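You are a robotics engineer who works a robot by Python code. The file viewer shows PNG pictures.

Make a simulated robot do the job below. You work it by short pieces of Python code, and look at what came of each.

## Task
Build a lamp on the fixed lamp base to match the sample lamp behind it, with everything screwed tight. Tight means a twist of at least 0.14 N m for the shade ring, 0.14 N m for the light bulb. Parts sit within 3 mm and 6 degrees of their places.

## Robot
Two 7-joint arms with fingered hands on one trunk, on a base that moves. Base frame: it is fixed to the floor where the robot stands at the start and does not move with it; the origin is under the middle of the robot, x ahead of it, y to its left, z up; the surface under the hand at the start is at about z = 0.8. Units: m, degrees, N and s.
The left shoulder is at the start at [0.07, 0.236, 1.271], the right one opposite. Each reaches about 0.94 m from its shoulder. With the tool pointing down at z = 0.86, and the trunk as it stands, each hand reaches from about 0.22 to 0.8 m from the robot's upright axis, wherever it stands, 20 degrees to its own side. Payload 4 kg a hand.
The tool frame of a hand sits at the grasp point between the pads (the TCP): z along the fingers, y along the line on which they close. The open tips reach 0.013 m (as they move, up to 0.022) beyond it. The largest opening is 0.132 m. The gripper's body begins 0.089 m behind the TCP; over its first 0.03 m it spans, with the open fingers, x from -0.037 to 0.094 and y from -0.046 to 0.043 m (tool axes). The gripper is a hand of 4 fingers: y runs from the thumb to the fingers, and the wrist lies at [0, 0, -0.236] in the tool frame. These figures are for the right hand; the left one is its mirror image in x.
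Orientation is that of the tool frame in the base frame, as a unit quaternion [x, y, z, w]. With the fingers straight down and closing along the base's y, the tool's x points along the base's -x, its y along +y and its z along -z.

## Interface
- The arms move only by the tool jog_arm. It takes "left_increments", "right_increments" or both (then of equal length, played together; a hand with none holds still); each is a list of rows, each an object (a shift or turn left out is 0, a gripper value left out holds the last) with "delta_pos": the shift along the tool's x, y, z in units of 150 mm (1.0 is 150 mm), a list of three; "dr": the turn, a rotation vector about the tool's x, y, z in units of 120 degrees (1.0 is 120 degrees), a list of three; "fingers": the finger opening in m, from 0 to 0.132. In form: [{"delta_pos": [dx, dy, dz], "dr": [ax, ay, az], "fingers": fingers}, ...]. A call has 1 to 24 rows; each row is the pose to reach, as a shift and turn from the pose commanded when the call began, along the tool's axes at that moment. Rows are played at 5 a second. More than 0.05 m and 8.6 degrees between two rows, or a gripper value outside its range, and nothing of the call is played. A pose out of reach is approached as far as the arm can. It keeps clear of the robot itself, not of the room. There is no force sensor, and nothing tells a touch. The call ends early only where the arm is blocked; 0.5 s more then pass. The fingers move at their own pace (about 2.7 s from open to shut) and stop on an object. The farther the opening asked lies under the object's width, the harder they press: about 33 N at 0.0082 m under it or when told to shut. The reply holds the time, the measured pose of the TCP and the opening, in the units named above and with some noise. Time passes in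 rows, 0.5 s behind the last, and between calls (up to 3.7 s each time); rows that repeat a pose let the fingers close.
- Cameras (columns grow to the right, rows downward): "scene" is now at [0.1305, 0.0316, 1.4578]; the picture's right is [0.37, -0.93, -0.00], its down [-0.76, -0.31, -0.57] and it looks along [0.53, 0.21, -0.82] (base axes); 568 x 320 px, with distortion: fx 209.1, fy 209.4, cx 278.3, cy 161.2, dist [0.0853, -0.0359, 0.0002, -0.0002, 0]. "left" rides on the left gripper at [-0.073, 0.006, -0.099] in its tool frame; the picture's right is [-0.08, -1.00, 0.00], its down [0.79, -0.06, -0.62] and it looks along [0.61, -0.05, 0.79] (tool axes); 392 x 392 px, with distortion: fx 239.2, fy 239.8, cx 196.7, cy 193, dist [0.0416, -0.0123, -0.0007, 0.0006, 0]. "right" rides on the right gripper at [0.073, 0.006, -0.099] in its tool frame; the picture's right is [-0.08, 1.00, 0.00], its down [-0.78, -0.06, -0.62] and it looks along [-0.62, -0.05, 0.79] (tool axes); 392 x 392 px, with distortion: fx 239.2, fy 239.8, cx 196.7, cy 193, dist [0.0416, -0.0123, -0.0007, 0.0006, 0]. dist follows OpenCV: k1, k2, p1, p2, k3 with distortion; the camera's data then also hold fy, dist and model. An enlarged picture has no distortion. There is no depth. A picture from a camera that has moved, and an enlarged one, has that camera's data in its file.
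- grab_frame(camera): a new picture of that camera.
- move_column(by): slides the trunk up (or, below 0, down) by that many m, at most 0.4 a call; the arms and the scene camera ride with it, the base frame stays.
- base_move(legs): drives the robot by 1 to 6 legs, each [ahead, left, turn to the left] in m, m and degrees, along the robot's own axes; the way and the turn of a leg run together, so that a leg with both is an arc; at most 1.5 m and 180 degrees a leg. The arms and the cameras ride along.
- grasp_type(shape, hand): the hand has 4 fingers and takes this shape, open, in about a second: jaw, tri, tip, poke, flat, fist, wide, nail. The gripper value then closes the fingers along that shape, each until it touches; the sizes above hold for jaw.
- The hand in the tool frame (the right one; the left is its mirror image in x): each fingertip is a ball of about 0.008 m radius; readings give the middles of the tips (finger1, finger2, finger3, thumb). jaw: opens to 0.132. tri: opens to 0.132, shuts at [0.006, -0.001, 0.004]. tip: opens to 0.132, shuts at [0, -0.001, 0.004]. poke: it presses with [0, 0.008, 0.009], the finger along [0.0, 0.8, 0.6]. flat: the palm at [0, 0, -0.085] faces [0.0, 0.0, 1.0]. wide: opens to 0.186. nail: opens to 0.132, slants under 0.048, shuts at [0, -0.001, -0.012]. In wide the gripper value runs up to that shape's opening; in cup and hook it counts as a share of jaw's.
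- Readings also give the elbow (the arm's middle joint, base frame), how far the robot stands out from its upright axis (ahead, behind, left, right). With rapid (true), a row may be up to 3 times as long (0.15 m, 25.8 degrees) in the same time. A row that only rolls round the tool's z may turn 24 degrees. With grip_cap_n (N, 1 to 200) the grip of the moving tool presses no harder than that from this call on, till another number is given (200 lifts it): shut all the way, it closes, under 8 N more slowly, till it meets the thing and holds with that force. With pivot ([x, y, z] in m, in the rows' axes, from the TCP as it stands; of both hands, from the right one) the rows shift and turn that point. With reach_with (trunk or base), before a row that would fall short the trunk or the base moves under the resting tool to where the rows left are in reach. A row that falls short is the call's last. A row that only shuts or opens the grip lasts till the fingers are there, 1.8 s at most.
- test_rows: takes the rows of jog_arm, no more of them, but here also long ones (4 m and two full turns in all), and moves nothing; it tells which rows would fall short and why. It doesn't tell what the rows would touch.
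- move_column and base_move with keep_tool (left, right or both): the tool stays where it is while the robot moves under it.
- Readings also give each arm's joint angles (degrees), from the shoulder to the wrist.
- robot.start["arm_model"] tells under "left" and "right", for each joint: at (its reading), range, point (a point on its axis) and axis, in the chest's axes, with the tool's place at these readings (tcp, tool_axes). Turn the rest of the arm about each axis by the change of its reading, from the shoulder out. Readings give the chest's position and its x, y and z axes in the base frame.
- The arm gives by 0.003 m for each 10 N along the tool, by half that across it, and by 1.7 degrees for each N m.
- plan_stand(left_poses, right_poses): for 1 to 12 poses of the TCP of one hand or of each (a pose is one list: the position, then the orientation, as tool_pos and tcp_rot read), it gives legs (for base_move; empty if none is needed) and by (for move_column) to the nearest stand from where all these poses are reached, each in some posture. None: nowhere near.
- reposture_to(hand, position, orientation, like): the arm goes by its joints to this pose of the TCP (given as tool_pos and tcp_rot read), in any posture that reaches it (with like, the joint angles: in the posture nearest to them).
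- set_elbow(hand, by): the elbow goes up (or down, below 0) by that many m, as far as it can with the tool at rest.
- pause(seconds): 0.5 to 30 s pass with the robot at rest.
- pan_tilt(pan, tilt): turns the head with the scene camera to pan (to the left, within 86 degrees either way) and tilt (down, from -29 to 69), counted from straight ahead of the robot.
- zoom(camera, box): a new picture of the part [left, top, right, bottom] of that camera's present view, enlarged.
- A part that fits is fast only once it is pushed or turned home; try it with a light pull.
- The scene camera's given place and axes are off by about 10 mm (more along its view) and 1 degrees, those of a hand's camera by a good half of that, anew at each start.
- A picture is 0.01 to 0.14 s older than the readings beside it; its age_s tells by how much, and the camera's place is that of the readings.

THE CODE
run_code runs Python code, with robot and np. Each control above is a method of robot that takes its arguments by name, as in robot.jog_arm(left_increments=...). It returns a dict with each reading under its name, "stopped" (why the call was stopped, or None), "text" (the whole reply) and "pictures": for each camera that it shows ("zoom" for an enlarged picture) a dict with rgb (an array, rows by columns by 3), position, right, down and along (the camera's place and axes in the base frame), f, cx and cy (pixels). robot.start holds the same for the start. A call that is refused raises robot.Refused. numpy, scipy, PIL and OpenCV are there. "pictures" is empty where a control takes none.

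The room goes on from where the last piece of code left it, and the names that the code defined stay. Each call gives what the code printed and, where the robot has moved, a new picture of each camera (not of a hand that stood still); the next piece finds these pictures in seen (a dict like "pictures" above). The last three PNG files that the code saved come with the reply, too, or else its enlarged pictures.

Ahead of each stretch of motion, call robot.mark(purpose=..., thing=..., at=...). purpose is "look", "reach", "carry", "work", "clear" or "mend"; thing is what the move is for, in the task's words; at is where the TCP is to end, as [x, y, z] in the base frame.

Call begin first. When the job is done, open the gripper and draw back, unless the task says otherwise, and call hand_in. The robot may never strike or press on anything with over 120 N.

Request:
begin()

```text
The code runs in /workdir/runs/start0.
time: 0.0
left_tool_pos: [0.5625, 0.3683, 1.1066]
left_tcp_rot: [0.0, 1.0, 0.0, -0.001]
left_finger_gap: 0.1318
left_shape: jaw
left_fingertips: [[-0.0229, 0.0746, 0.0053], [0.0001, 0.0741, 0.0057], [0.0229, 0.0732, 0.0054], [0.0003, -0.0761, 0.0031]]
left_joint angles: [130.2, 44.6, -128.0, 87.5, -83.8, 27.5, -145.0]
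left_elbow: [0.2851, 0.463, 1.4264]
right_tool_pos: [0.5569, -0.0887, 1.1094]
right_tcp_rot: [0.001, 1.0, -0.001, -0.001]
right_finger_gap: 0.1321
right_shape: jaw
right_fingertips: [[0.0231, 0.0732, 0.0049], [-0.0001, 0.0737, 0.0051], [-0.0228, 0.0743, 0.0046], [-0.0004, -0.0753, 0.0043]]
right_joint angles: [119.5, 18.2, -107.4, 88.0, -83.7, 28.0, 67.0]
right_elbow: [0.3697, -0.3164, 1.4306]
trunk travel left (down, up): [-0.75, 0.19]
robot x, y, heading: [-0.0026, -0.0029, 0.2]
stands out: [0.663, 0.288, 0.547, 0.39]
chest position: [0.0045, 0.0004, 1.2704]
chest axes: [[1.0, 0.0, -0.0039], [0.0, 1.0, -0.001], [0.0039, 0.001, 1.0]]
head pan, tilt: [21.9, 55.2]
at 0 s; pictures: scene, right, left
```

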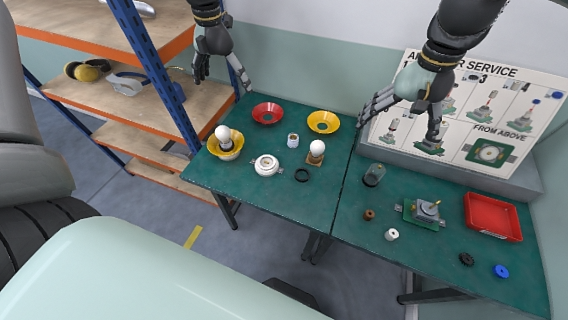

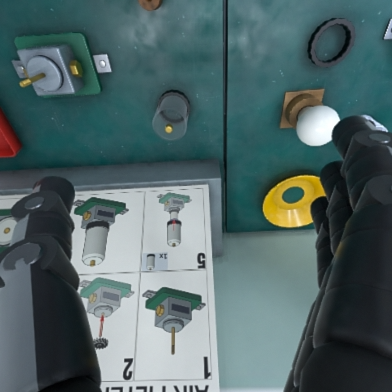

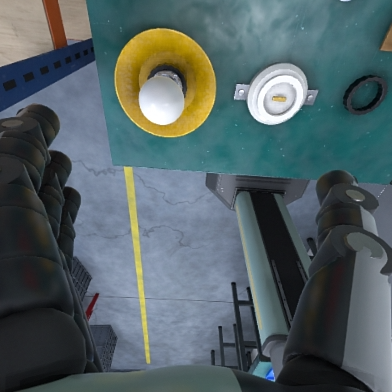

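```python
from PIL import Image
import cv2, json
print(robot.start.keys())
for k,v in robot.start['pictures'].items():
    print(k,{a:b for a,b in v.items() if a!='rgb'})
print(json.dumps(robot.start['arm_model'],default=str))
def z(cam,box,name=None):
    r=robot.zoom(camera=cam,box=box)
    p=r['pictures']['zoom']
    if name: Image.fromarray(p['rgb']).save(name)
    return p
p1=z('scene',[190,90,350,200],'a.png')
print({a:b for a,b in p1.items() if a!='rgb'},p1['rgb'].shape)
p2=z('scene',[195,115,260,175],'b.png')
p3=z('scene',[245,125,335,190],'c.png')
```

```text
dict_keys(['stopped', 'text', 'time', 'left_tool_pos', 'left_tcp_rot', 'left_finger_gap', 'left_shape', 'left_fingertips', 'left_joint angles', 'left_elbow', 'right_tool_pos', 'right_tcp_rot', 'right_finger_gap', 'right_shape', 'right_fingertips', 'right_joint angles', 'right_elbow', 'trunk travel left (down, up)', 'robot x, y, heading', 'stands out', 'chest position', 'chest axes', 'head pan, tilt', 'pictures', 'arm_model'])
scene {'position': array([0.1305, 0.0316, 1.4578]), 'right': array([ 3.736e-01, -9.276e-01, -5.000e-04]), 'down': array([-0.7637, -0.3073, -0.5677]), 'along': array([ 0.5264,  0.2125, -0.8232]), 'f': 209.1, 'cx': 278.3, 'cy': 161.2, 'fy': 209.4, 'dist': array([ 0.0853, -0.0359,  0.0002, -0.0002,  0.    ]), 'model': 'radial', 'age_s': 0.032}
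right {'position': array([ 0.4832, -0.0835,  1.2085]), 'right': array([ 0.0785,  0.9969, -0.0023]), 'down': array([ 0.7865, -0.0606,  0.6145]), 'along': array([ 0.6125, -0.05  , -0.7889]), 'f': 239.2, 'cx': 196.7, 'cy': 193.0, 'fy': 239.8, 'dist': array([ 0.0416, -0.0123, -0.0007,  0.0006,  0.    ]), 'model': 'radial', 'age_s': 0.038}
left {'position': array([0.6348, 0.3734, 1.2058]), 'right': array([ 7.78e-02, -9.97e-01,  6.00e-04]), 'down': array([-0.7844, -0.0608,  0.6172]), 'along': array([-0.6153, -0.0485, -0.7868]), 'f': 239.2, 'cx': 196.7, 'cy': 193.0, 'fy': 239.8, 'dist': array([ 0.0416, -0.0123, -0.0007,  0.0006,  0.    ]), 'model': 'radial', 'age_s': 0.034}
{"left": {"at": [130.18, 44.61, -128.02, 87.46, -83.82, 27.54, -145.0], "range": [[-66.0, 170.0], [-23.0, 147.0], [-147.0, 147.0], [2.0, 144.0], [-84.0, 84.0], [-115.0, 115.0], [-172.0, 172.0]], "point": [[0.065, 0.161, 0.0007], [0.065, 0.2342, 0.0008], [0.1215, 0.3074, 0.0489], [0.2791, 0.4604, 0.1578], [0.5313, 0.3349, 0.1472], [0.5526, 0.3648, 0.0777], [0.553, 0.3648, 0.0227]], "axis": [[0.0, -1.0, -0.001], [-0.6481, -0.0008, 0.7615], [-0.5422, -0.7018, -0.4622], [0.1813, 0.4394, -0.8798], [-0.5052, -0.726, -0.4666], [-0.8193, 0.5733, -0.0049], [-0.0068, -0.0012, 1.0]], "slides": [false, false, false, false, false, false, false], "tcp": [0.5542, 0.365, -0.1586], "tool_axes": [[-1.0, -0.0002, -0.0068], [-0.0002, 1.0, 0.0012], [0.0068, 0.0012, -1.0]]}, "right": {"at": [119.48, 18.2, -107.36, 87.95, -83.72, 27.96, 67.04], "range": [[-66.0, 170.0], [-23.0, 147.0], [-147.0, 147.0], [2.0, 144.0], [-84.0, 84.0], [-115.0, 115.0], [-172.0, 172.0]], "point": [[0.065, -0.1635, 0.0004], [0.065, -0.2368, 0.0003], [0.151, -0.2694, 0.0493], [0.3644, -0.317, 0.1603], [0.5119, -0.077, 0.1489], [0.5463, -0.0914, 0.0798], [0.5466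, -0.0914, 0.0248]], "axis": [[0.0, -1.0, -0.001], [0.4956, 0.0009, -0.8685], [0.8251, -0.3128, 0.4705], [-0.3921, 0.2825, 0.8755], [0.81, -0.345, 0.4742], [0.3904, 0.9206, 0.0028], [0.0066, 0.0003, -1.0]], "slides": [false, false, false, false, false, false, false], "tcp": [0.5478, -0.0913, -0.1565], "tool_axes": [[-1.0, 0.0004, -0.0066], [0.0004, 1.0, 0.0003], [0.0066, 0.0003, -1.0]]}}
{'position': array([0.1305, 0.0316, 1.4578]), 'right': array([ 3.736e-01, -9.276e-01, -5.000e-04]), 'down': array([-0.7637, -0.3073, -0.5677]), 'along': array([ 0.5264,  0.2125, -0.8232]), 'f': 611.3, 'cx': 307.4, 'cy': 206.0, 'age_s': 0.032} (319, 568, 3)
at 0 s; pictures: a.png, b.png, c.png
```

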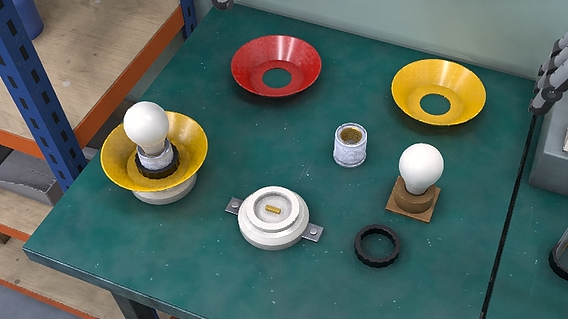

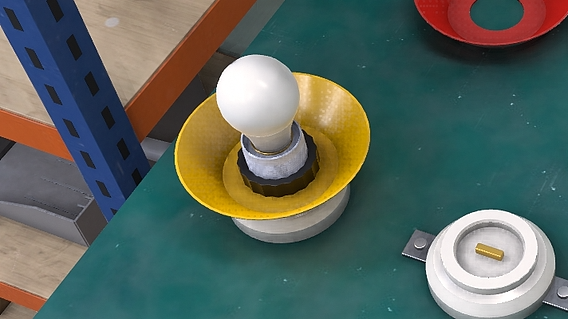

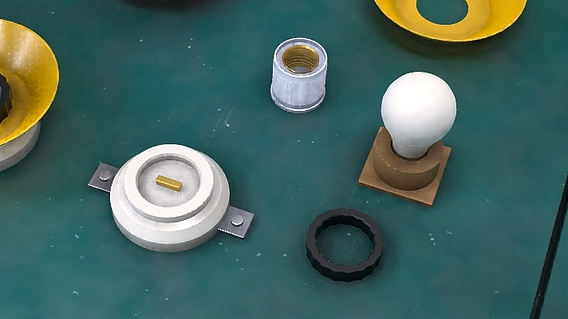

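```python
def big(p,name,s=2):
    Image.fromarray(p['rgb']).resize((p['rgb'].shape[1]*s,p['rgb'].shape[0]*s),Image.LANCZOS).save(name)
Z={}
Z['s_sock']=z('scene',[277,128,309,152]); big(Z['s_sock'],'a.png')
Z['s_base']=z('scene',[247,151,287,181]); big(Z['s_base'],'b.png')
Z['s_samp']=z('scene',[203,120,249,166]); big(Z['s_samp'],'c.png')
for k in Z: print(k,{a:b for a,b in Z[k].items() if a!='rgb'},Z[k]['rgb'].shape)
```

```text
s_sock {'position': array([0.1305, 0.0316, 1.4578]), 'right': array([ 3.736e-01, -9.276e-01, -5.000e-04]), 'down': array([-0.7637, -0.3073, -0.5677]), 'along': array([ 0.5264,  0.2125, -0.8232]), 'f': 2790.1, 'cx': 88.1, 'cy': 441.2, 'age_s': 0.032} (319, 568, 3)
s_base {'position': array([0.1305, 0.0316, 1.4578]), 'right': array([ 3.736e-01, -9.276e-01, -5.000e-04]), 'down': array([-0.7637, -0.3073, -0.5677]), 'along': array([ 0.5264,  0.2125, -0.8232]), 'f': 2228.9, 'cx': 403.6, 'cy': 108.4, 'age_s': 0.032} (319, 568, 3)
s_samp {'position': array([0.1305, 0.0316, 1.4578]), 'right': array([ 3.736e-01, -9.276e-01, -5.000e-04]), 'down': array([-0.7637, -0.3073, -0.5677]), 'along': array([ 0.5264,  0.2125, -0.8232]), 'f': 1459.7, 'cx': 645.9, 'cy': 285.8, 'age_s': 0.032} (319, 568, 3)
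at 0 s; pictures: a.png, b.png, c.png
```

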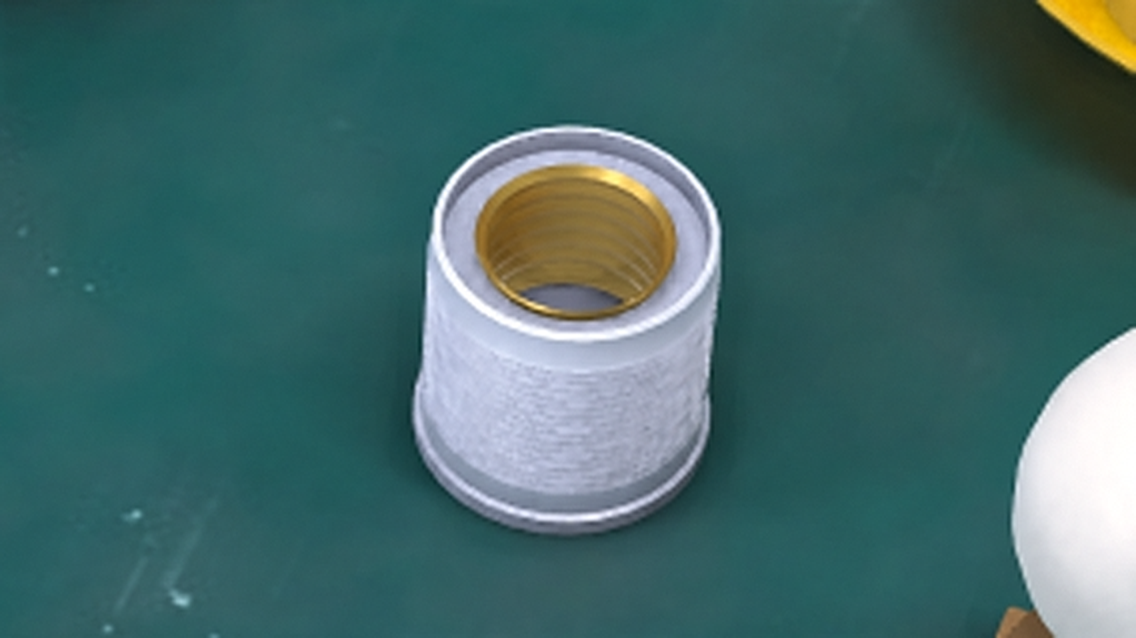

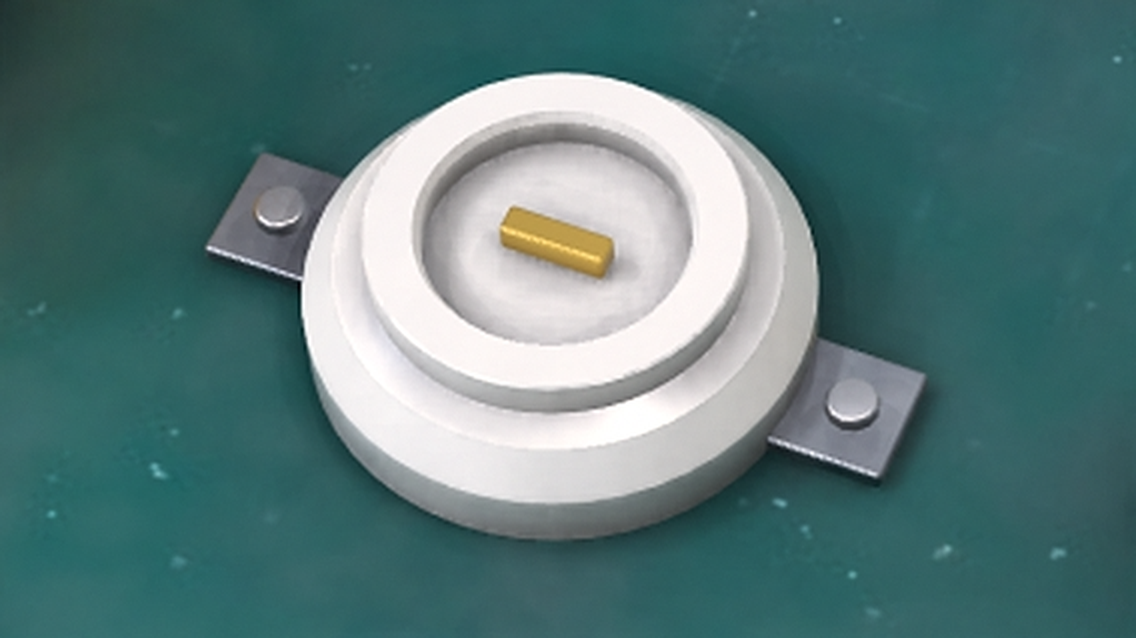

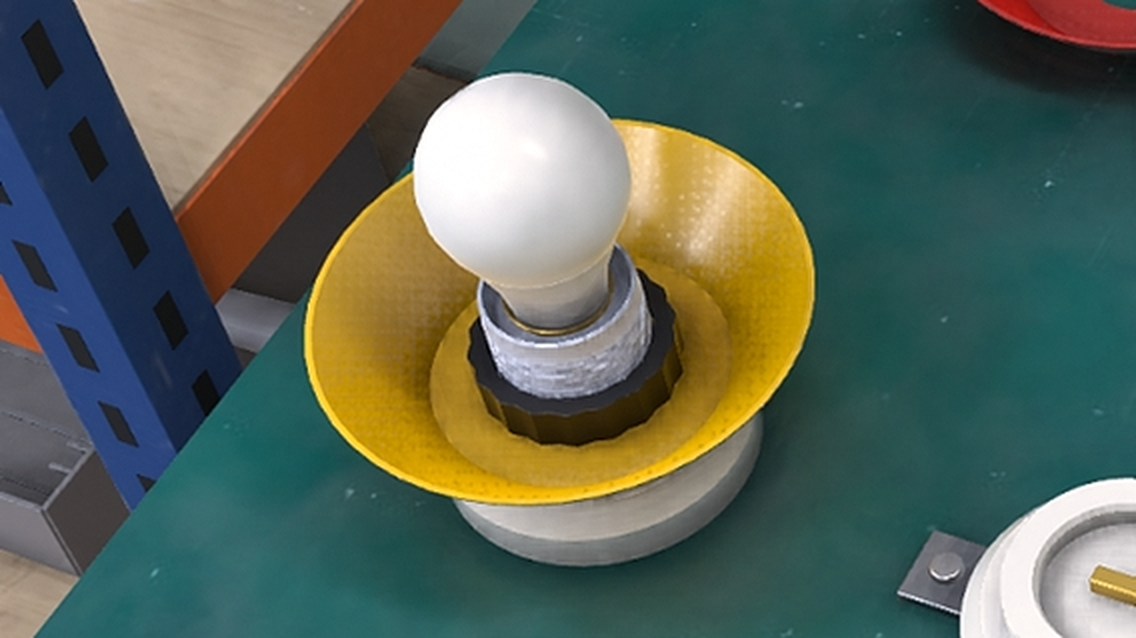

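```python
Z['l_base']=z('left',[228,45,328,145]); big(Z['l_base'],'a.png')
Z['l_samp']=z('left',[105,22,225,142]); big(Z['l_samp'],'b.png')
Z['r_all']=z('right',[250,5,392,240]); big(Z['r_all'],'c.png')
for k in ['l_base','l_samp','r_all']: print(k,{a:b for a,b in Z[k].items() if a!='rgb'},Z[k]['rgb'].shape)
```

```text
l_base {'position': array([0.6348, 0.3734, 1.2058]), 'right': array([ 7.78e-02, -9.97e-01,  6.00e-04]), 'down': array([-0.7844, -0.0608,  0.6172]), 'along': array([-0.6153, -0.0485, -0.7868]), 'f': 949.8, 'cx': -122.4, 'cy': 578.3, 'age_s': 0.034} (392, 392, 3)
l_samp {'position': array([0.6348, 0.3734, 1.2058]), 'right': array([ 7.78e-02, -9.97e-01,  6.00e-04]), 'down': array([-0.7844, -0.0608,  0.6172]), 'along': array([-0.6153, -0.0485, -0.7868]), 'f': 785.8, 'cx': 299.1, 'cy': 553.7, 'age_s': 0.034} (392, 392, 3)
r_all {'position': array([ 0.4832, -0.0835,  1.2085]), 'right': array([ 0.0785,  0.9969, -0.0023]), 'down': array([ 0.7865, -0.0606,  0.6145]), 'along': array([ 0.6125, -0.05  , -0.7889]), 'f': 407.7, 'cx': 57.3, 'cy': 312.2, 'age_s': 0.038} (392, 392, 3)
at 0 s; pictures: a.png, b.png, c.png
```

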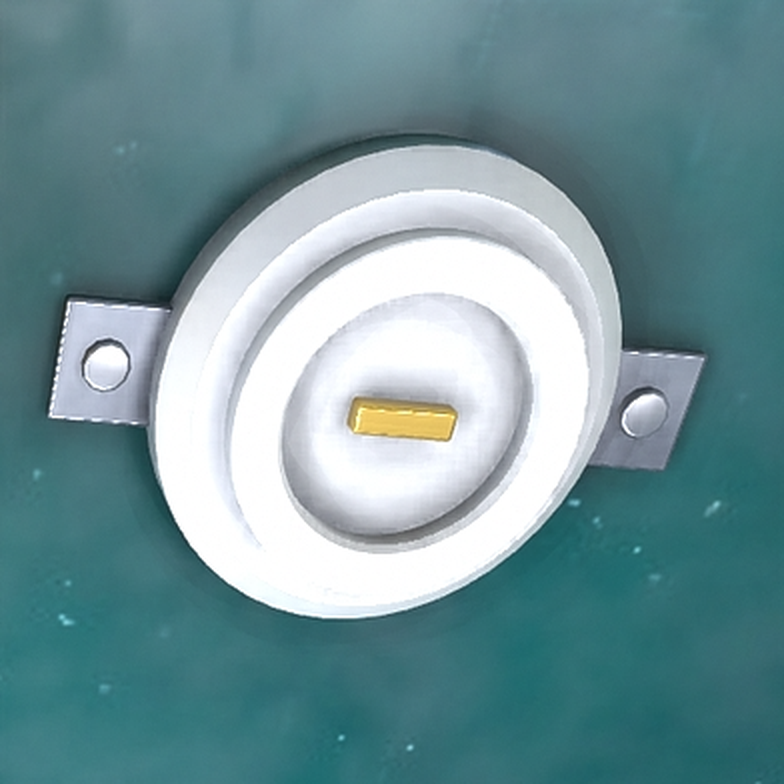

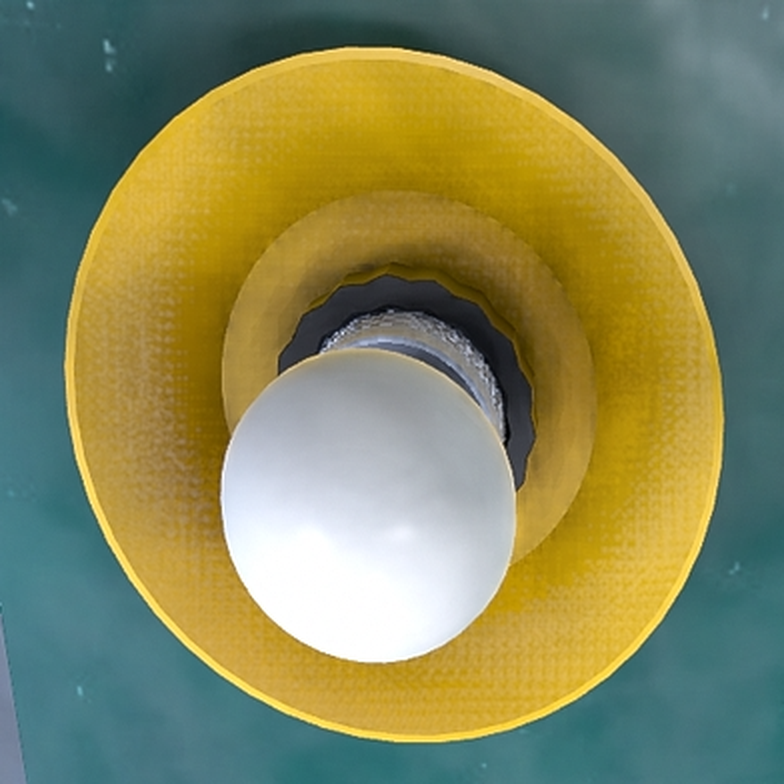

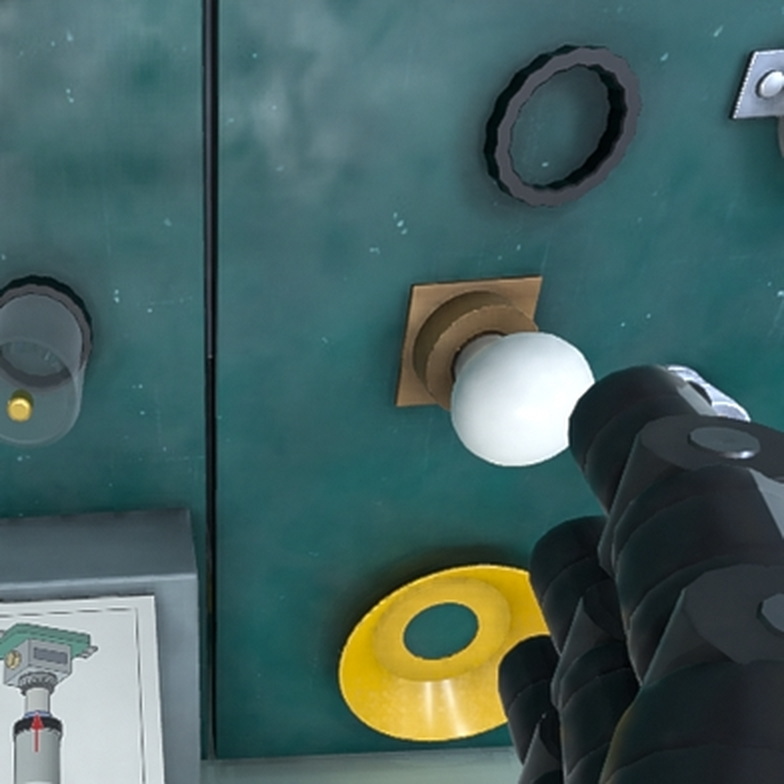

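```python
from scipy.spatial.transform import Rotation as Rot
from scipy.optimize import least_squares
def ray(p,u,v):
    fx=p['f']; fy=p.get('fy',fx)
    if 'dist' in p:
        K=np.array([[fx,0,p['cx']],[0,fy,p['cy']],[0,0,1.]])
        x,y=cv2.undistortPoints(np.array([[[u,v]]],float),K,np.array(p['dist'],float))[0,0]
    else:
        x=(u-p['cx'])/fx; y=(v-p['cy'])/fy
    d=np.array(p['right'])*x+np.array(p['down'])*y+np.array(p['along'])
    return np.array(p['position']),d/np.linalg.norm(d)
def onz(p,u,v,zz):
    o,d=ray(p,u,v); return o+d*(zz-o[2])/d[2]
def tri(rs):
    A=np.zeros((3,3));b=np.zeros(3)
    for o,d in rs:
        M=np.eye(3)-np.outer(d,d);A+=M;b+=M@o
    x=np.linalg.solve(A,b)
    return x,[float(np.linalg.norm(np.cross(x-o,d))) for o,d in rs]
def proj(p,X):
    X=np.atleast_2d(X)-np.array(p['position'])
    x=X@p['right']/(X@p['along']); y=X@p['down']/(X@p['along'])
    if 'dist' in p:
        k1,k2,p1_,p2_,k3=p['dist']; r2=x*x+y*y; s=1+k1*r2+k2*r2*r2
        x,y=x*s+2*p1_*x*y+p2_*(r2+2*x*x), y*s+p1_*(r2+2*y*y)+2*p2_*x*y
    return np.stack([p['f']*x+p['cx'],p.get('fy',p['f'])*y+p['cy']],1)
np.set_printoptions(precision=4,suppress=True)
h=lambda a:(a-0.5)/2
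for n,(a,b) in {'key':((560,232),(404,421)),'boltL':((280,205),(106,367)),'boltR':((853,400),(646,413)),'cornerL1':((261,154),(67,297)),'cornerL2':((206,247),(48,417)),'cR1':((926,373),(708,353)),'cR2':((880,478),(666,470))}.items():
    print(n,tri([ray(Z['s_base'],h(a[0]),h(a[1])),ray(Z['l_base'],h(b[0]),h(b[1]))]))
Z['s_ring']=z('scene',[286,163,318,187]); big(Z['s_ring'],'a.png')
Z['s_bulb']=z('scene',[298,135,334,171]); big(Z['s_bulb'],'b.png')
Z['s_shade']=z('scene',[300,105,346,139]); big(Z['s_shade'],'c.png')
```

```text
key (array([0.5247, 0.2354, 0.8136]), [0.0020409278814816478, 0.0020409278814816864])
boltL (array([0.5246, 0.2925, 0.7909]), [0.0017308098050096935, 0.0017308098050096614])
boltR (array([0.5242, 0.1789, 0.7937]), [0.003078482354117148, 0.003078482354117047])
cornerL1 (array([0.5364, 0.3024, 0.7864]), [0.0018806544151275626, 0.001880654415127414])
cornerL2 (array([0.5128, 0.3022, 0.7879]), [0.0015666003613256936, 0.0015666003613256832])
cR1 (array([0.5362, 0.1694, 0.791 ]), [0.003350896508025309, 0.0033508965080253595])
cR2 (array([0.5123, 0.1691, 0.7914]), [0.0030540400465752793, 0.0030540400465752593])
at 0 s; pictures: a.png, b.png, c.png
```

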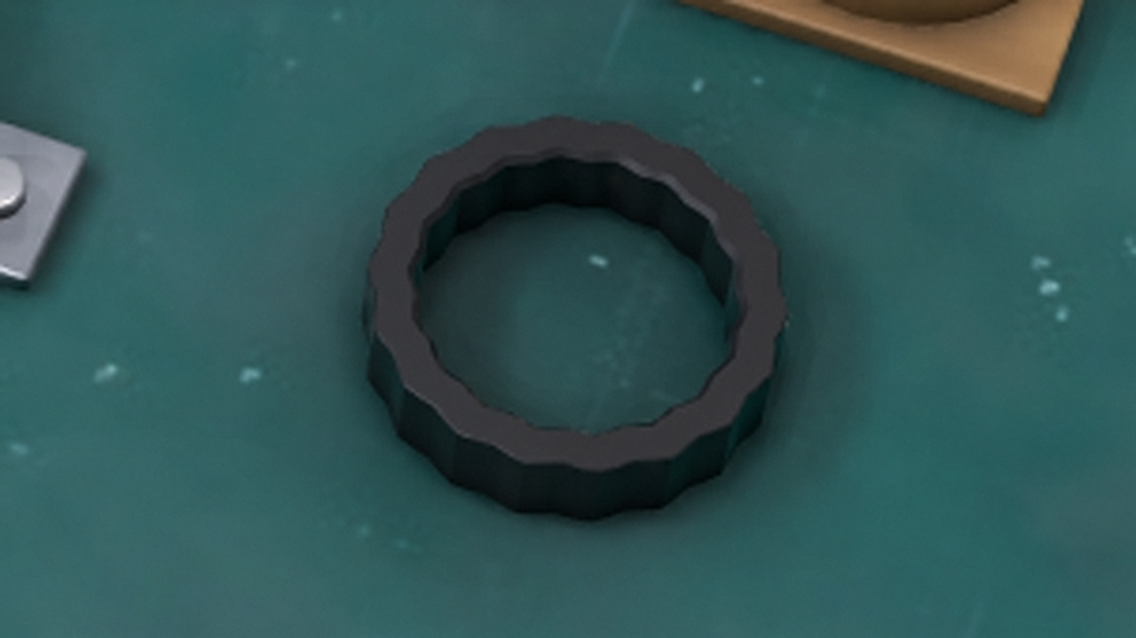

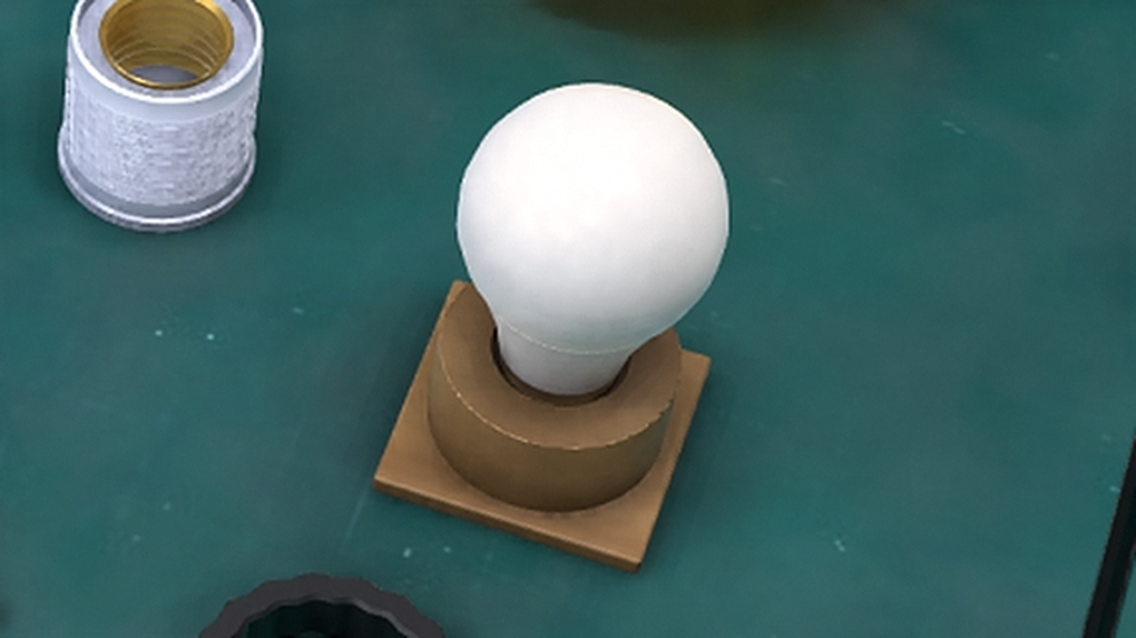

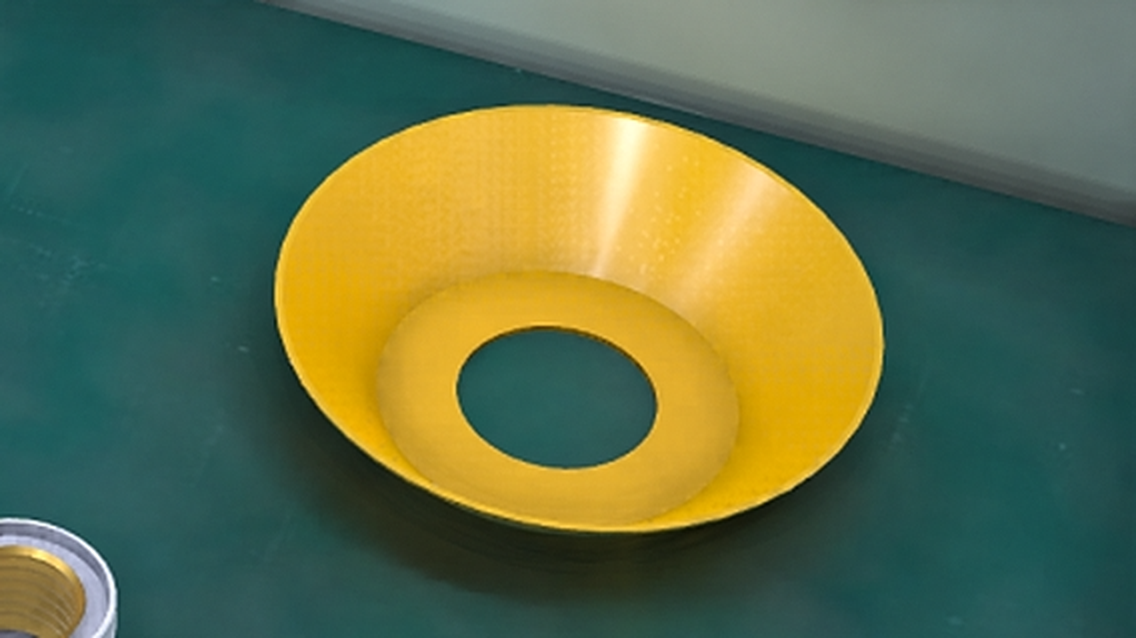

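```python
from scipy.ndimage import map_coordinates, gaussian_filter
def circ_z(p,pts,zz,s=2):
    P=np.array([onz(p,(u-0.5*(s-1))/s,(v-0.5*(s-1))/s,zz) for u,v in pts])[:,:2]
    A=np.c_[2*P,np.ones(len(P))]; c=np.linalg.lstsq(A,(P**2).sum(1),rcond=None)[0]
    r=np.sqrt(c[2]+c[0]**2+c[1]**2)
    return np.array([c[0],c[1],zz,r])
T=0.787
print('base top outer',circ_z(Z['s_base'],[(363,228),(749,232),(560,72),(552,389)],0.817))
print('base top inner',circ_z(Z['s_base'],[(413,228),(702,230),(558,112),(553,345)],0.817))
print('base top outer L',circ_z(Z['l_base'],[(240,440),(591,375),(450,236),(370,600)],0.817))
print('base bottom',circ_z(Z['s_base'],[(315,375),(560,541),(770,440),(400,492)],T))
print('sock bottom',circ_z(Z['s_sock'],[(414,415),(711,420),(562,535),(460,497),(665,497)],T))
for zz in [0.83,0.835,0.84,0.845]:
    print('sock top',circ_z(Z['s_sock'],[(433,230),(721,235),(575,126),(572,340)],zz), circ_z(Z['s_sock'],[(476,240),(677,240),(575,164),(575,320)],zz-0.002))
print('ring bottom',circ_z(Z['s_ring'],[(370,380),(398,435),(450,484),(517,512),(590,521),(660,508),(720,474),(762,422)],T))
for zz in [0.797,0.8,0.803]:
    print('ring top',circ_z(Z['s_ring'],[(378,338),(405,390),(457,435),(523,462),(595,470),(668,458),(728,423),(770,372),(787,315),(555,116),(490,128),(432,160)],zz),circ_z(Z['s_ring'],[(415,290),(745,310),(560,158),(590,436)],zz))
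print('shade hole',circ_z(Z['s_shade'],[(456,388),(658,403),(550,326),(568,469)],T+0.002))
print('shade flat',circ_z(Z['s_shade'],[(378,378),(739,410),(545,270)],T+0.002))
for zz in [0.81,0.815,0.82,0.825]:
    print('shade rim',circ_z(Z['s_shade'],[(275,290),(885,345),(545,104),(610,533)],zz))
for u,v in [(375,480),(637,565),(711,358),(455,281)]: print(onz(Z['s_bulb'],h(u),h(v),T+0.004))
for zz in [0.86,0.87,0.88]: print('bulb',onz(Z['s_bulb'],h(594),h(215),zz), 0.5*np.linalg.norm(onz(Z['s_bulb'],h(594),h(215),zz)-Z['s_bulb']['position'])*np.linalg.norm(ray(Z['s_bulb'],h(458),h(215))[1]-ray(Z['s_bulb'],h(730),h(215))[1]))
print('bulb tri',tri([ray(Z['s_bulb'],h(594),h(215)),ray(Z['r_all'],h(523),h(399))]))
print('ring tri',tri([ray(Z['s_ring'],h(577),h(293)),ray(Z['r_all'],h(568),h(130))]))
print('shade tri',tri([ray(Z['s_shade'],h(557),h(396)),ray(Z['r_all'],h(440),h(630))]))
print('sample bulb',tri([ray(Z['s_samp'],h(523),h(180)),ray(Z['l_samp'],h(368),h(506))]))
print('sample flat',tri([ray(Z['s_samp'],h(580),h(372)),ray(Z['l_samp'],h(409),h(390))]))
print('sample rim',tri([ray(Z['s_samp'],h(560),h(311)),ray(Z['l_samp'],h(394),h(397))]))
print('sample sock top',tri([ray(Z['s_samp'],h(557),h(293)),ray(Z['l_samp'],h(394),h(440))]))
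```

```text
base top outer [0.5221 0.237  0.817  0.0336]
base top inner [0.5222 0.2368 0.817  0.0249]
base top outer L [0.5255 0.2327 0.817  0.0349]
base bottom [0.5214 0.2371 0.787  0.0449]
sock bottom [0.6632 0.1823 0.787  0.0229]
sock top [0.6632 0.1824 0.83   0.0212] [0.6631 0.1823 0.828  0.0152]
sock top [0.659  0.1812 0.835  0.021 ] [0.6589 0.1811 0.833  0.015 ]
sock top [0.6547 0.18   0.84   0.0209] [0.6547 0.1799 0.838  0.0149]
sock top [0.6505 0.1788 0.845  0.0207] [0.6504 0.1787 0.843  0.0148]
ring bottom [0.5317 0.0986 0.787  0.0289]
ring top [0.5335 0.0991 0.797  0.0287] [0.533  0.0984 0.797  0.0225]
ring top [0.5316 0.0988 0.8    0.0286] [0.5312 0.0981 0.8    0.0224]
ring top [0.5298 0.0985 0.803  0.0284] [0.5294 0.0978 0.803  0.0223]
shade hole [0.8018 0.0956 0.789  0.0231]
shade flat [0.8016 0.0953 0.789  0.0417]
shade rim [0.8092 0.0962 0.81   0.069 ]
shade rim [0.804  0.0957 0.815  0.0684]
shade rim [0.7987 0.0952 0.82   0.0679]
shade rim [0.7935 0.0947 0.825  0.0674]
[0.5917 0.1067 0.791 ]
[0.5916 0.048  0.791 ]
[0.6509 0.0475 0.791 ]
[0.6503 0.1066 0.791 ]
bulb [0.6234 0.0775 0.86  ] 0.027351823034226775
bulb [0.6152 0.0767 0.87  ] 0.026894281665303603
bulb [0.6069 0.076  0.88  ] 0.02643674029638044
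bulb tri (array([0.6373, 0.0826, 0.8529]), [0.007542677570131309, 0.007542677570131354])
ring tri (array([0.5432, 0.1048, 0.7898]), [0.006910862893377929, 0.006910862893377998])
shade tri (array([0.8276, 0.1008, 0.7766]), [0.009921481311625515, 0.009921481311625164])
sample bulb (array([0.5341, 0.4107, 0.8897]), [0.00011687672619981362, 0.00011687672619988099])
sample flat (array([0.535 , 0.4115, 0.808 ]), [0.0012104072958928928, 0.0012104072958930609])
sample rim (array([0.5383, 0.4136, 0.8302]), [0.002121652637575622, 0.0021216526375755925])
sample sock top (array([0.5339, 0.4107, 0.8442]), [0.00040744058244478816, 0.00040744058244453516])
at 0 s; pictures: none, as the robot has not moved
```

```python
Z['s_rh']=z('scene',[345,30,475,150]); big(Z['s_rh'],'a.png')
Z['s_lh']=z('scene',[170,0,270,100]); big(Z['s_lh'],'b.png')
def Rdown(az):
    # tool z down, tool y at azimuth az (deg)
    a=np.radians(az); y=np.array([np.cos(a),np.sin(a),0]); zz=np.array([0,0,-1.]); return Rot.from_matrix(np.c_[np.cross(y,zz),y,zz])
def P7(p,R): return [float(x) for x in list(p)+list(R.as_quat())]
poses=[P7([0.663,0.182,0.82],Rdown(117)),P7([0.525,0.235,0.85],Rdown(117)),P7([0.525,0.235,0.97],Rdown(300)),P7([0.532,0.099,0.80],Rdown(300)),P7([0.622,0.077,0.865],Rdown(300))]
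print(robot.plan_stand(left_poses=poses)['text'])
print(robot.plan_stand(left_poses=poses+[P7([0.805,0.096,0.81],Rdown(117)),P7([0.805,0.096,0.93],Rdown(117))])['text'])
print(robot.plan_stand(right_poses=poses)['text'])
```

```text
legs: [[0.075, 0.0, 0.0]]
by: 0.0
legs: [[0.075, 0.0, 0.0], [0.0, 0.0, -30.0]]
by: -0.1
legs: [[0.075, 0.075, 0.0], [0.0, 0.0, 15.0]]
by: -0.2
at 0 s; pictures: scene, a.png, b.png
```

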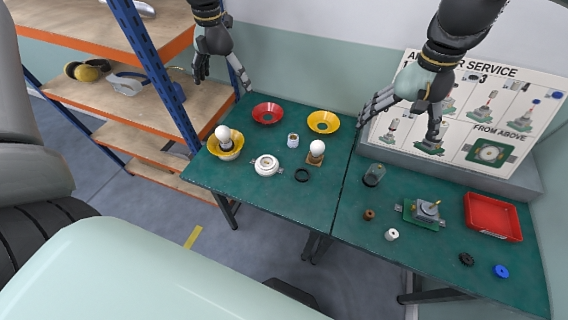

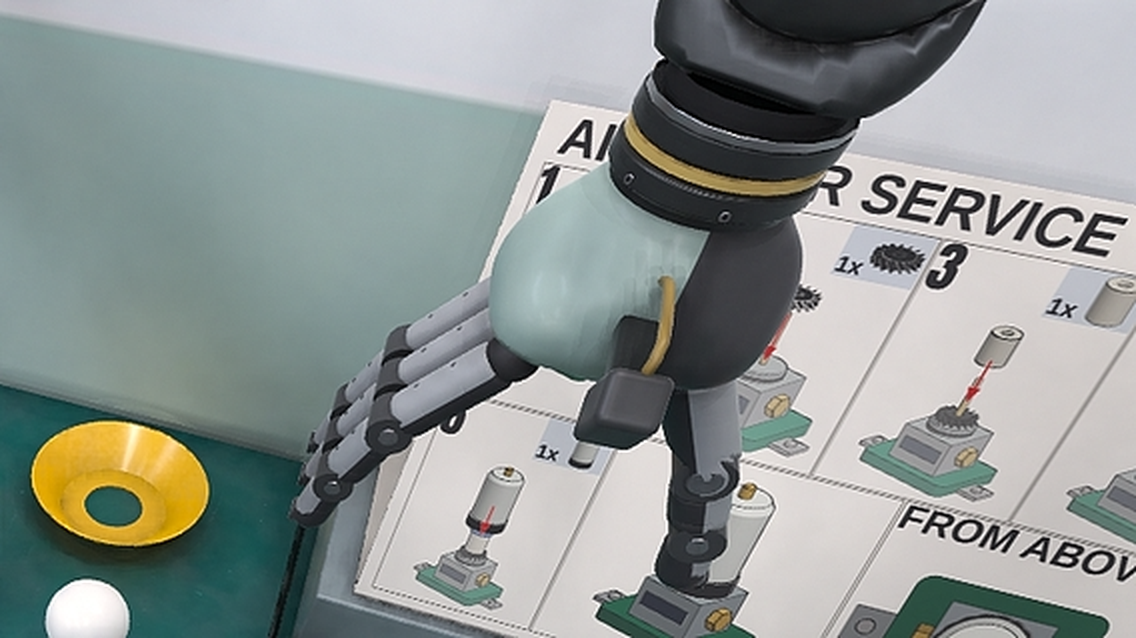

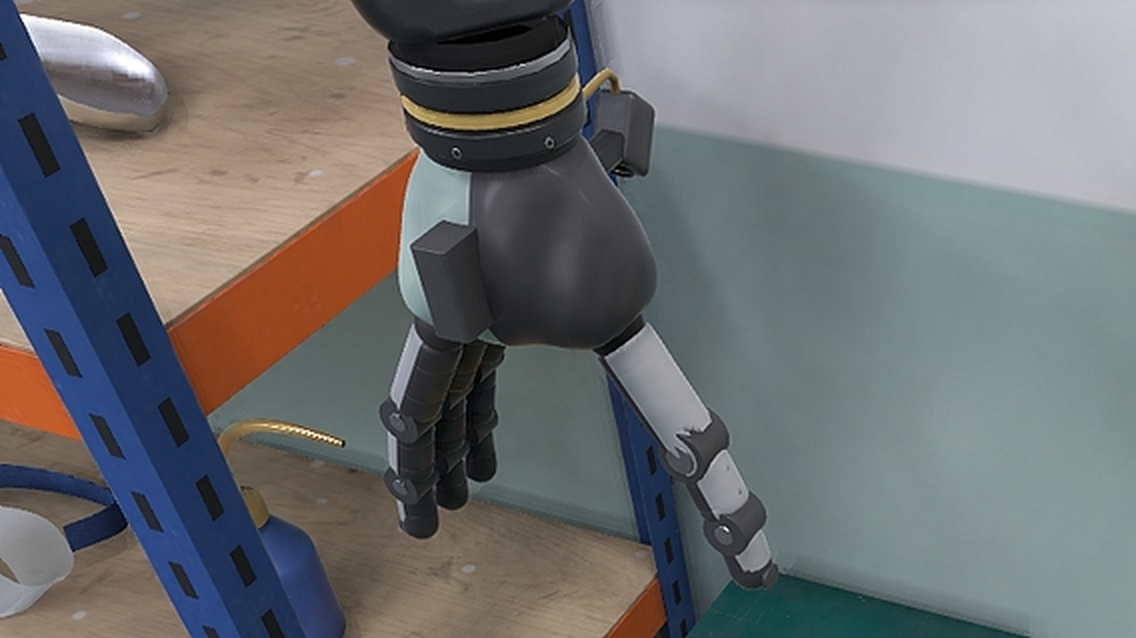

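```python
st=robot.start
def toolT(r,hand): return np.array(r[hand+'_tool_pos']),Rot.from_quat(r[hand+'_tcp_rot'])
def on_tool_x(p,u,v,pos,R,xx):
    o,d=ray(p,u,v); o=R.inv().apply(o-pos); d=R.inv().apply(d); return o+d*(xx-o[0])/d[0]
pos,R=toolT(st,'right')
for n,(u,v,xx) in dict(mcp=(515,358,.023),pip=(385,435,.033),dip=(333,488,.033),tip=(310,508,.023),tpip=(712,487,.011),tdip=(702,548,.011),ttip=(683,580,0)).items():
    print(n,on_tool_x(Z['s_rh'],h(u),h(v),pos,R,xx))
pos,R=toolT(st,'left')
for n,(u,v,xx) in dict(mcp=(432,335,.023),pip=(399,421,.033),dip=(401,488,.033),tip=(418,520,.023),tmcp=(620,335,0),tpip=(680,462,.011),tdip=(724,535,.011),ttip=(755,568,0)).items():
    print(n,on_tool_x(Z['s_lh'],h(u),h(v),pos,R,xx))
AM=st['arm_model']
def fk(hand,q):
    m=AM[hand]; Rm=np.eye(3); t=np.zeros(3); pts=[]
    for i in range(7):
        a=np.array(m['axis'][i]); p=np.array(m['point'][i]); Ri=Rot.from_rotvec(a/np.linalg.norm(a)*np.radians(q[i]-m['at'][i])).as_matrix()
        pts.append(Rm@p+t)
        t=Rm@(p-Ri@p)+t; Rm=Rm@Ri
    return Rm@np.array(m['tcp'])+t, Rm@np.array(m['tool_axes']).T, np.array(pts)
def ik(hand,p,R,q0,chest,w=0.002):
    lo,hi=np.array(AM[hand]['range']).T
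    q0=np.clip(q0,lo+.01,hi-.01)
    def f(q):
        pp,RR,_=fk(hand,q); return np.r_[(pp+chest-p)*1000,np.degrees(Rot.from_matrix(RR@R.as_matrix().T).as_rotvec())*3,(q-q0)*w]
    s=least_squares(f,q0,bounds=(lo,hi)); return s.x,np.linalg.norm(s.fun[:6])
q0=np.array(st['left_joint angles'])
targets=dict(sock=[0.663,0.182,0.82],base=[0.525,0.235,0.83],baseH=[0.525,0.235,0.97],ring=[0.532,0.099,0.80],bulb=[0.622,0.077,0.865],shade=[0.805,0.096,0.81],shadeH=[0.805,0.096,0.9])
for dx,dy,dz in [(0,0,0),(0.1,0,0),(0.12,0,-0.05),(0.12,-0.05,-0.05),(0.1,-0.08,-0.05),(0.15,-0.05,0)]:
    print(dx,dy,dz)
    for n,t in targets.items():
        q,e=ik('left',np.array(t),Rdown(200),np.r_[q0[:6],-35],np.array(st['chest position'])+[dx,dy,dz],w=0.01)
        print('  ',n,np.round(q),round(e,1),np.round(fk('left',q)[2][3]+np.array(st['chest position'])+[dx,dy,dz],2))
```

```text
mcp [ 0.023   0.03   -0.0732]
pip [ 0.033   0.0611 -0.0338]
dip [ 0.033   0.0708 -0.0011]
tip [0.023 0.075 0.022]
tpip [ 0.011  -0.0604 -0.0302]
tdip [ 0.011  -0.0729 -0.0007]
ttip [ 0.     -0.0809  0.0275]
mcp [ 0.023   0.0393 -0.0665]
pip [ 0.033   0.0604 -0.0323]
dip [0.033  0.072  0.0007]
tip [0.023  0.0791 0.0245]
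tmcp [ 0.     -0.0297 -0.0689]
tpip [ 0.011  -0.0539 -0.0287]
tdip [ 0.011  -0.069   0.0005]
ttip [ 0.     -0.0748  0.0224]
0 0 0
   sock [  90.   11. -127.   51.  -59.   22.  -24.] 0.0 [0.42 0.28 1.25]
   base [  97.   36. -126.   96.  -58.    3.  -11.] 0.0 [0.37 0.42 1.29]
   baseH [ 114.   39. -122.  104.  -69.   14.   -8.] 0.0 [0.34 0.43 1.37]
   ring [  90.   17. -121.   86.  -59.    2.   -1.] 0.0 [0.41 0.31 1.26]
   bulb [  94.    7. -121.   64.  -64.   17.  -10.] 0.0 [0.42 0.25 1.28]
   shade [  79.   -9. -147.   15.  -37.   39.  -13.] 55.7 [0.4  0.17 1.18]
   shadeH [  88.   -9. -147.   18.  -45.   46.  -15.] 45.5 [0.41 0.16 1.24]
0.1 0 0
   sock [  93.   26. -123.   85.  -59.    6.  -10.] 0.0 [0.49 0.36 1.28]
   base [  99.   44. -129.  117.  -58.   -8.   -1.] 0.0 [0.44 0.46 1.3 ]
   baseH [ 118.   47. -124.  126.  -69.    8.    5.] 0.0 [0.4  0.47 1.38]
   ring [  90.   22. -121.  107.  -60.   -8.   13.] 0.0 [0.5  0.34 1.26]
   bulb [  97.   17. -118.   93.  -64.    6.    5.] 0.0 [0.51 0.31 1.3 ]
   shade [  81.  -11. -147.   20.  -52.   45.  -18.] 5.3 [0.5  0.15 1.2 ]
   shadeH [  95.   -8. -145.   34.  -55.   47.  -15.] 0.0 [0.51 0.17 1.28]
0.12 0 -0.05
   sock [ 100.   29. -122.   94.  -62.    7.   -6.] 0.0 [0.5  0.38 1.26]
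   base [ 106.   46. -128.  125.  -62.   -5.    4.] 0.0 [0.44 0.47 1.28]
   baseH [ 126.   50. -121.  131.  -73.   15.    8.] 0.0 [0.4  0.48 1.35]
   ring [  96.   24. -120.  116.  -63.   -6.   19.] 0.0 [0.52 0.35 1.24]
   bulb [ 103.   19. -116.  100.  -67.    8.   10.] 0.0 [0.52 0.32 1.28]
   shade [  92.   -4. -135.   38.  -59.   35.  -19.] 0.0 [0.54 0.19 1.21]
   shadeH [ 101.   -1. -130.   45.  -67.   36.  -21.] 0.0 [0.53 0.2  1.27]
0.12 -0.05 -0.05
   sock [ 101.   35. -124.   95.  -61.    7.  -11.] 0.0 [0.49 0.36 1.26]
   base [ 109.   54. -132.  124.  -62.   -4.   -5.] 0.0 [0.41 0.45 1.28]
   baseH [ 129.   57. -125.  130.  -76.   15.   -2.] 0.0 [0.36 0.46 1.34]
   ring [  98.   31. -123.  119.  -62.   -7.   14.] 0.0 [0.5  0.34 1.25]
   bulb [ 104.   26. -118.  104.  -66.    7.    6.] 0.0 [0.51 0.31 1.29]
   shade [  92.    3. -131.   43.  -61.   31.  -23.] 0.0 [0.54 0.18 1.22]
   shadeH [ 102.    6. -128.   49.  -68.   33.  -24.] 0.0 [0.53 0.2  1.27]
0.1 -0.08 -0.05
   sock [ 101.   36. -126.   90.  -61.    9.  -17.] 0.0 [0.46 0.34 1.26]
   base [ 111.   57. -133.  119.  -62.   -2.  -12.] 0.0 [0.37 0.43 1.28]
   baseH [ 129.   60. -127.  125.  -78.   14.   -9.] 0.0 [0.33 0.44 1.33]
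   ring [  99.   35. -124.  116.  -61.   -5.    7.] 0.0 [0.47 0.34 1.25]
   bulb [ 105.   29. -120.  101.  -66.    9.    1.] 0.0 [0.48 0.3  1.29]
   shade [  92.    1. -141.   36.  -55.   40.  -23.] 0.0 [0.52 0.14 1.21]
   shadeH [ 101.    4. -137.   42.  -64.   41.  -27.] 0.0 [0.52 0.16 1.27]
0.15 -0.05 0
   sock [  96.   36. -126.   98.  -57.    1.  -10.] 0.0 [0.52 0.37 1.29]
   base [ 102.   55. -134.  125.  -57.  -12.   -6.] 0.0 [0.44 0.45 1.3 ]
   baseH [ 124.   60. -129.  136.  -72.    6.    1.] 0.0 [0.39 0.47 1.37]
   ring [  91.   31. -125.  119.  -59.  -15.   14.] 0.0 [0.53 0.34 1.26]
   bulb [  99.   27. -120.  107.  -63.    0.    9.] 0.0 [0.54 0.32 1.31]
   shade [  88.    8. -126.   51.  -59.   21.  -21.] 0.0 [0.57 0.21 1.24]
   shadeH [  98.   12. -124.   60.  -65.   23.  -19.] 0.0 [0.56 0.23 1.3 ]
at 0 s; pictures: none, as the robot has not moved
```

```python
import time
V={}   # name -> list of pictures
def tiles(cam,box,nx,ny):
    l,t,r,b=box; out=[]
    for j in range(ny):
        for i in range(nx):
            out.append(z(cam,[int(l+(r-l)*i/nx),int(t+(b-t)*j/ny),int(l+(r-l)*(i+1)/nx),int(t+(b-t)*(j+1)/ny)]))
            out[-1]['cam']=cam
    return out
t0=time.time()
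V['s0']=tiles('scene',[180,90,464,250],3,3)
V['l0']=tiles('left',[88,0,392,190],3,2)
V['r0']=tiles('right',[0,0,392,240],4,2)
print(time.time()-t0)
def ortho(ps,zz,x0=0.38,x1=0.92,y0=-0.25,y1=0.53,res=0.0005,cor=None):
    xs=np.arange(x1,x0,-res); ys=np.arange(y1,y0,-res)
    X,Y=np.meshgrid(xs,ys,indexing='ij'); P=np.c_[X.ravel(),Y.ravel(),np.full(X.size,zz)]
    out=np.zeros(X.shape+(3,),np.uint8)
    for p in ps:
        if cor: p=cor(p)
        uv=proj(p,P).astype(np.float32); H,W=p['rgb'].shape[:2]
        m=((uv[:,0]>=0)&(uv[:,0]<=W-1)&(uv[:,1]>=0)&(uv[:,1]<=H-1)&((P-p['position'])@p['along']>0)).reshape(X.shape)
        im=cv2.remap(p['rgb'],uv[:,0].reshape(X.shape),uv[:,1].reshape(X.shape),cv2.INTER_LINEAR)
        out[m]=im[m]
    return out
for k,n in zip(['s0','l0','r0'],'abc'): Image.fromarray(ortho(V[k],0.79)).save(n+'.png')
S0=st['pictures']['scene']
for n,(u,v) in dict(basefront=(275,279),basef2=(313,295),legL=(234,229),legR=(315,263),legR2=(303,259)).items(): print(n,onz(S0,u,v,0.0),onz(S0,u,v,0.25))
```

```text
12.811110258102417
basefront [0.2597 0.1057 0.    ] [0.2376 0.093  0.25  ]
basef2 [ 0.2701 -0.127   0.    ] [ 0.2462 -0.0998  0.25  ]
legL [0.4263 0.479  0.    ] [0.3756 0.4023 0.25  ]
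legR [ 0.4325 -0.0933  0.    ] [ 0.3807 -0.0719  0.25  ]
legR2 [ 0.4254 -0.0172  0.    ] [ 0.3748 -0.0088  0.25  ]
at 0 s; pictures: a.png, b.png, c.png
```

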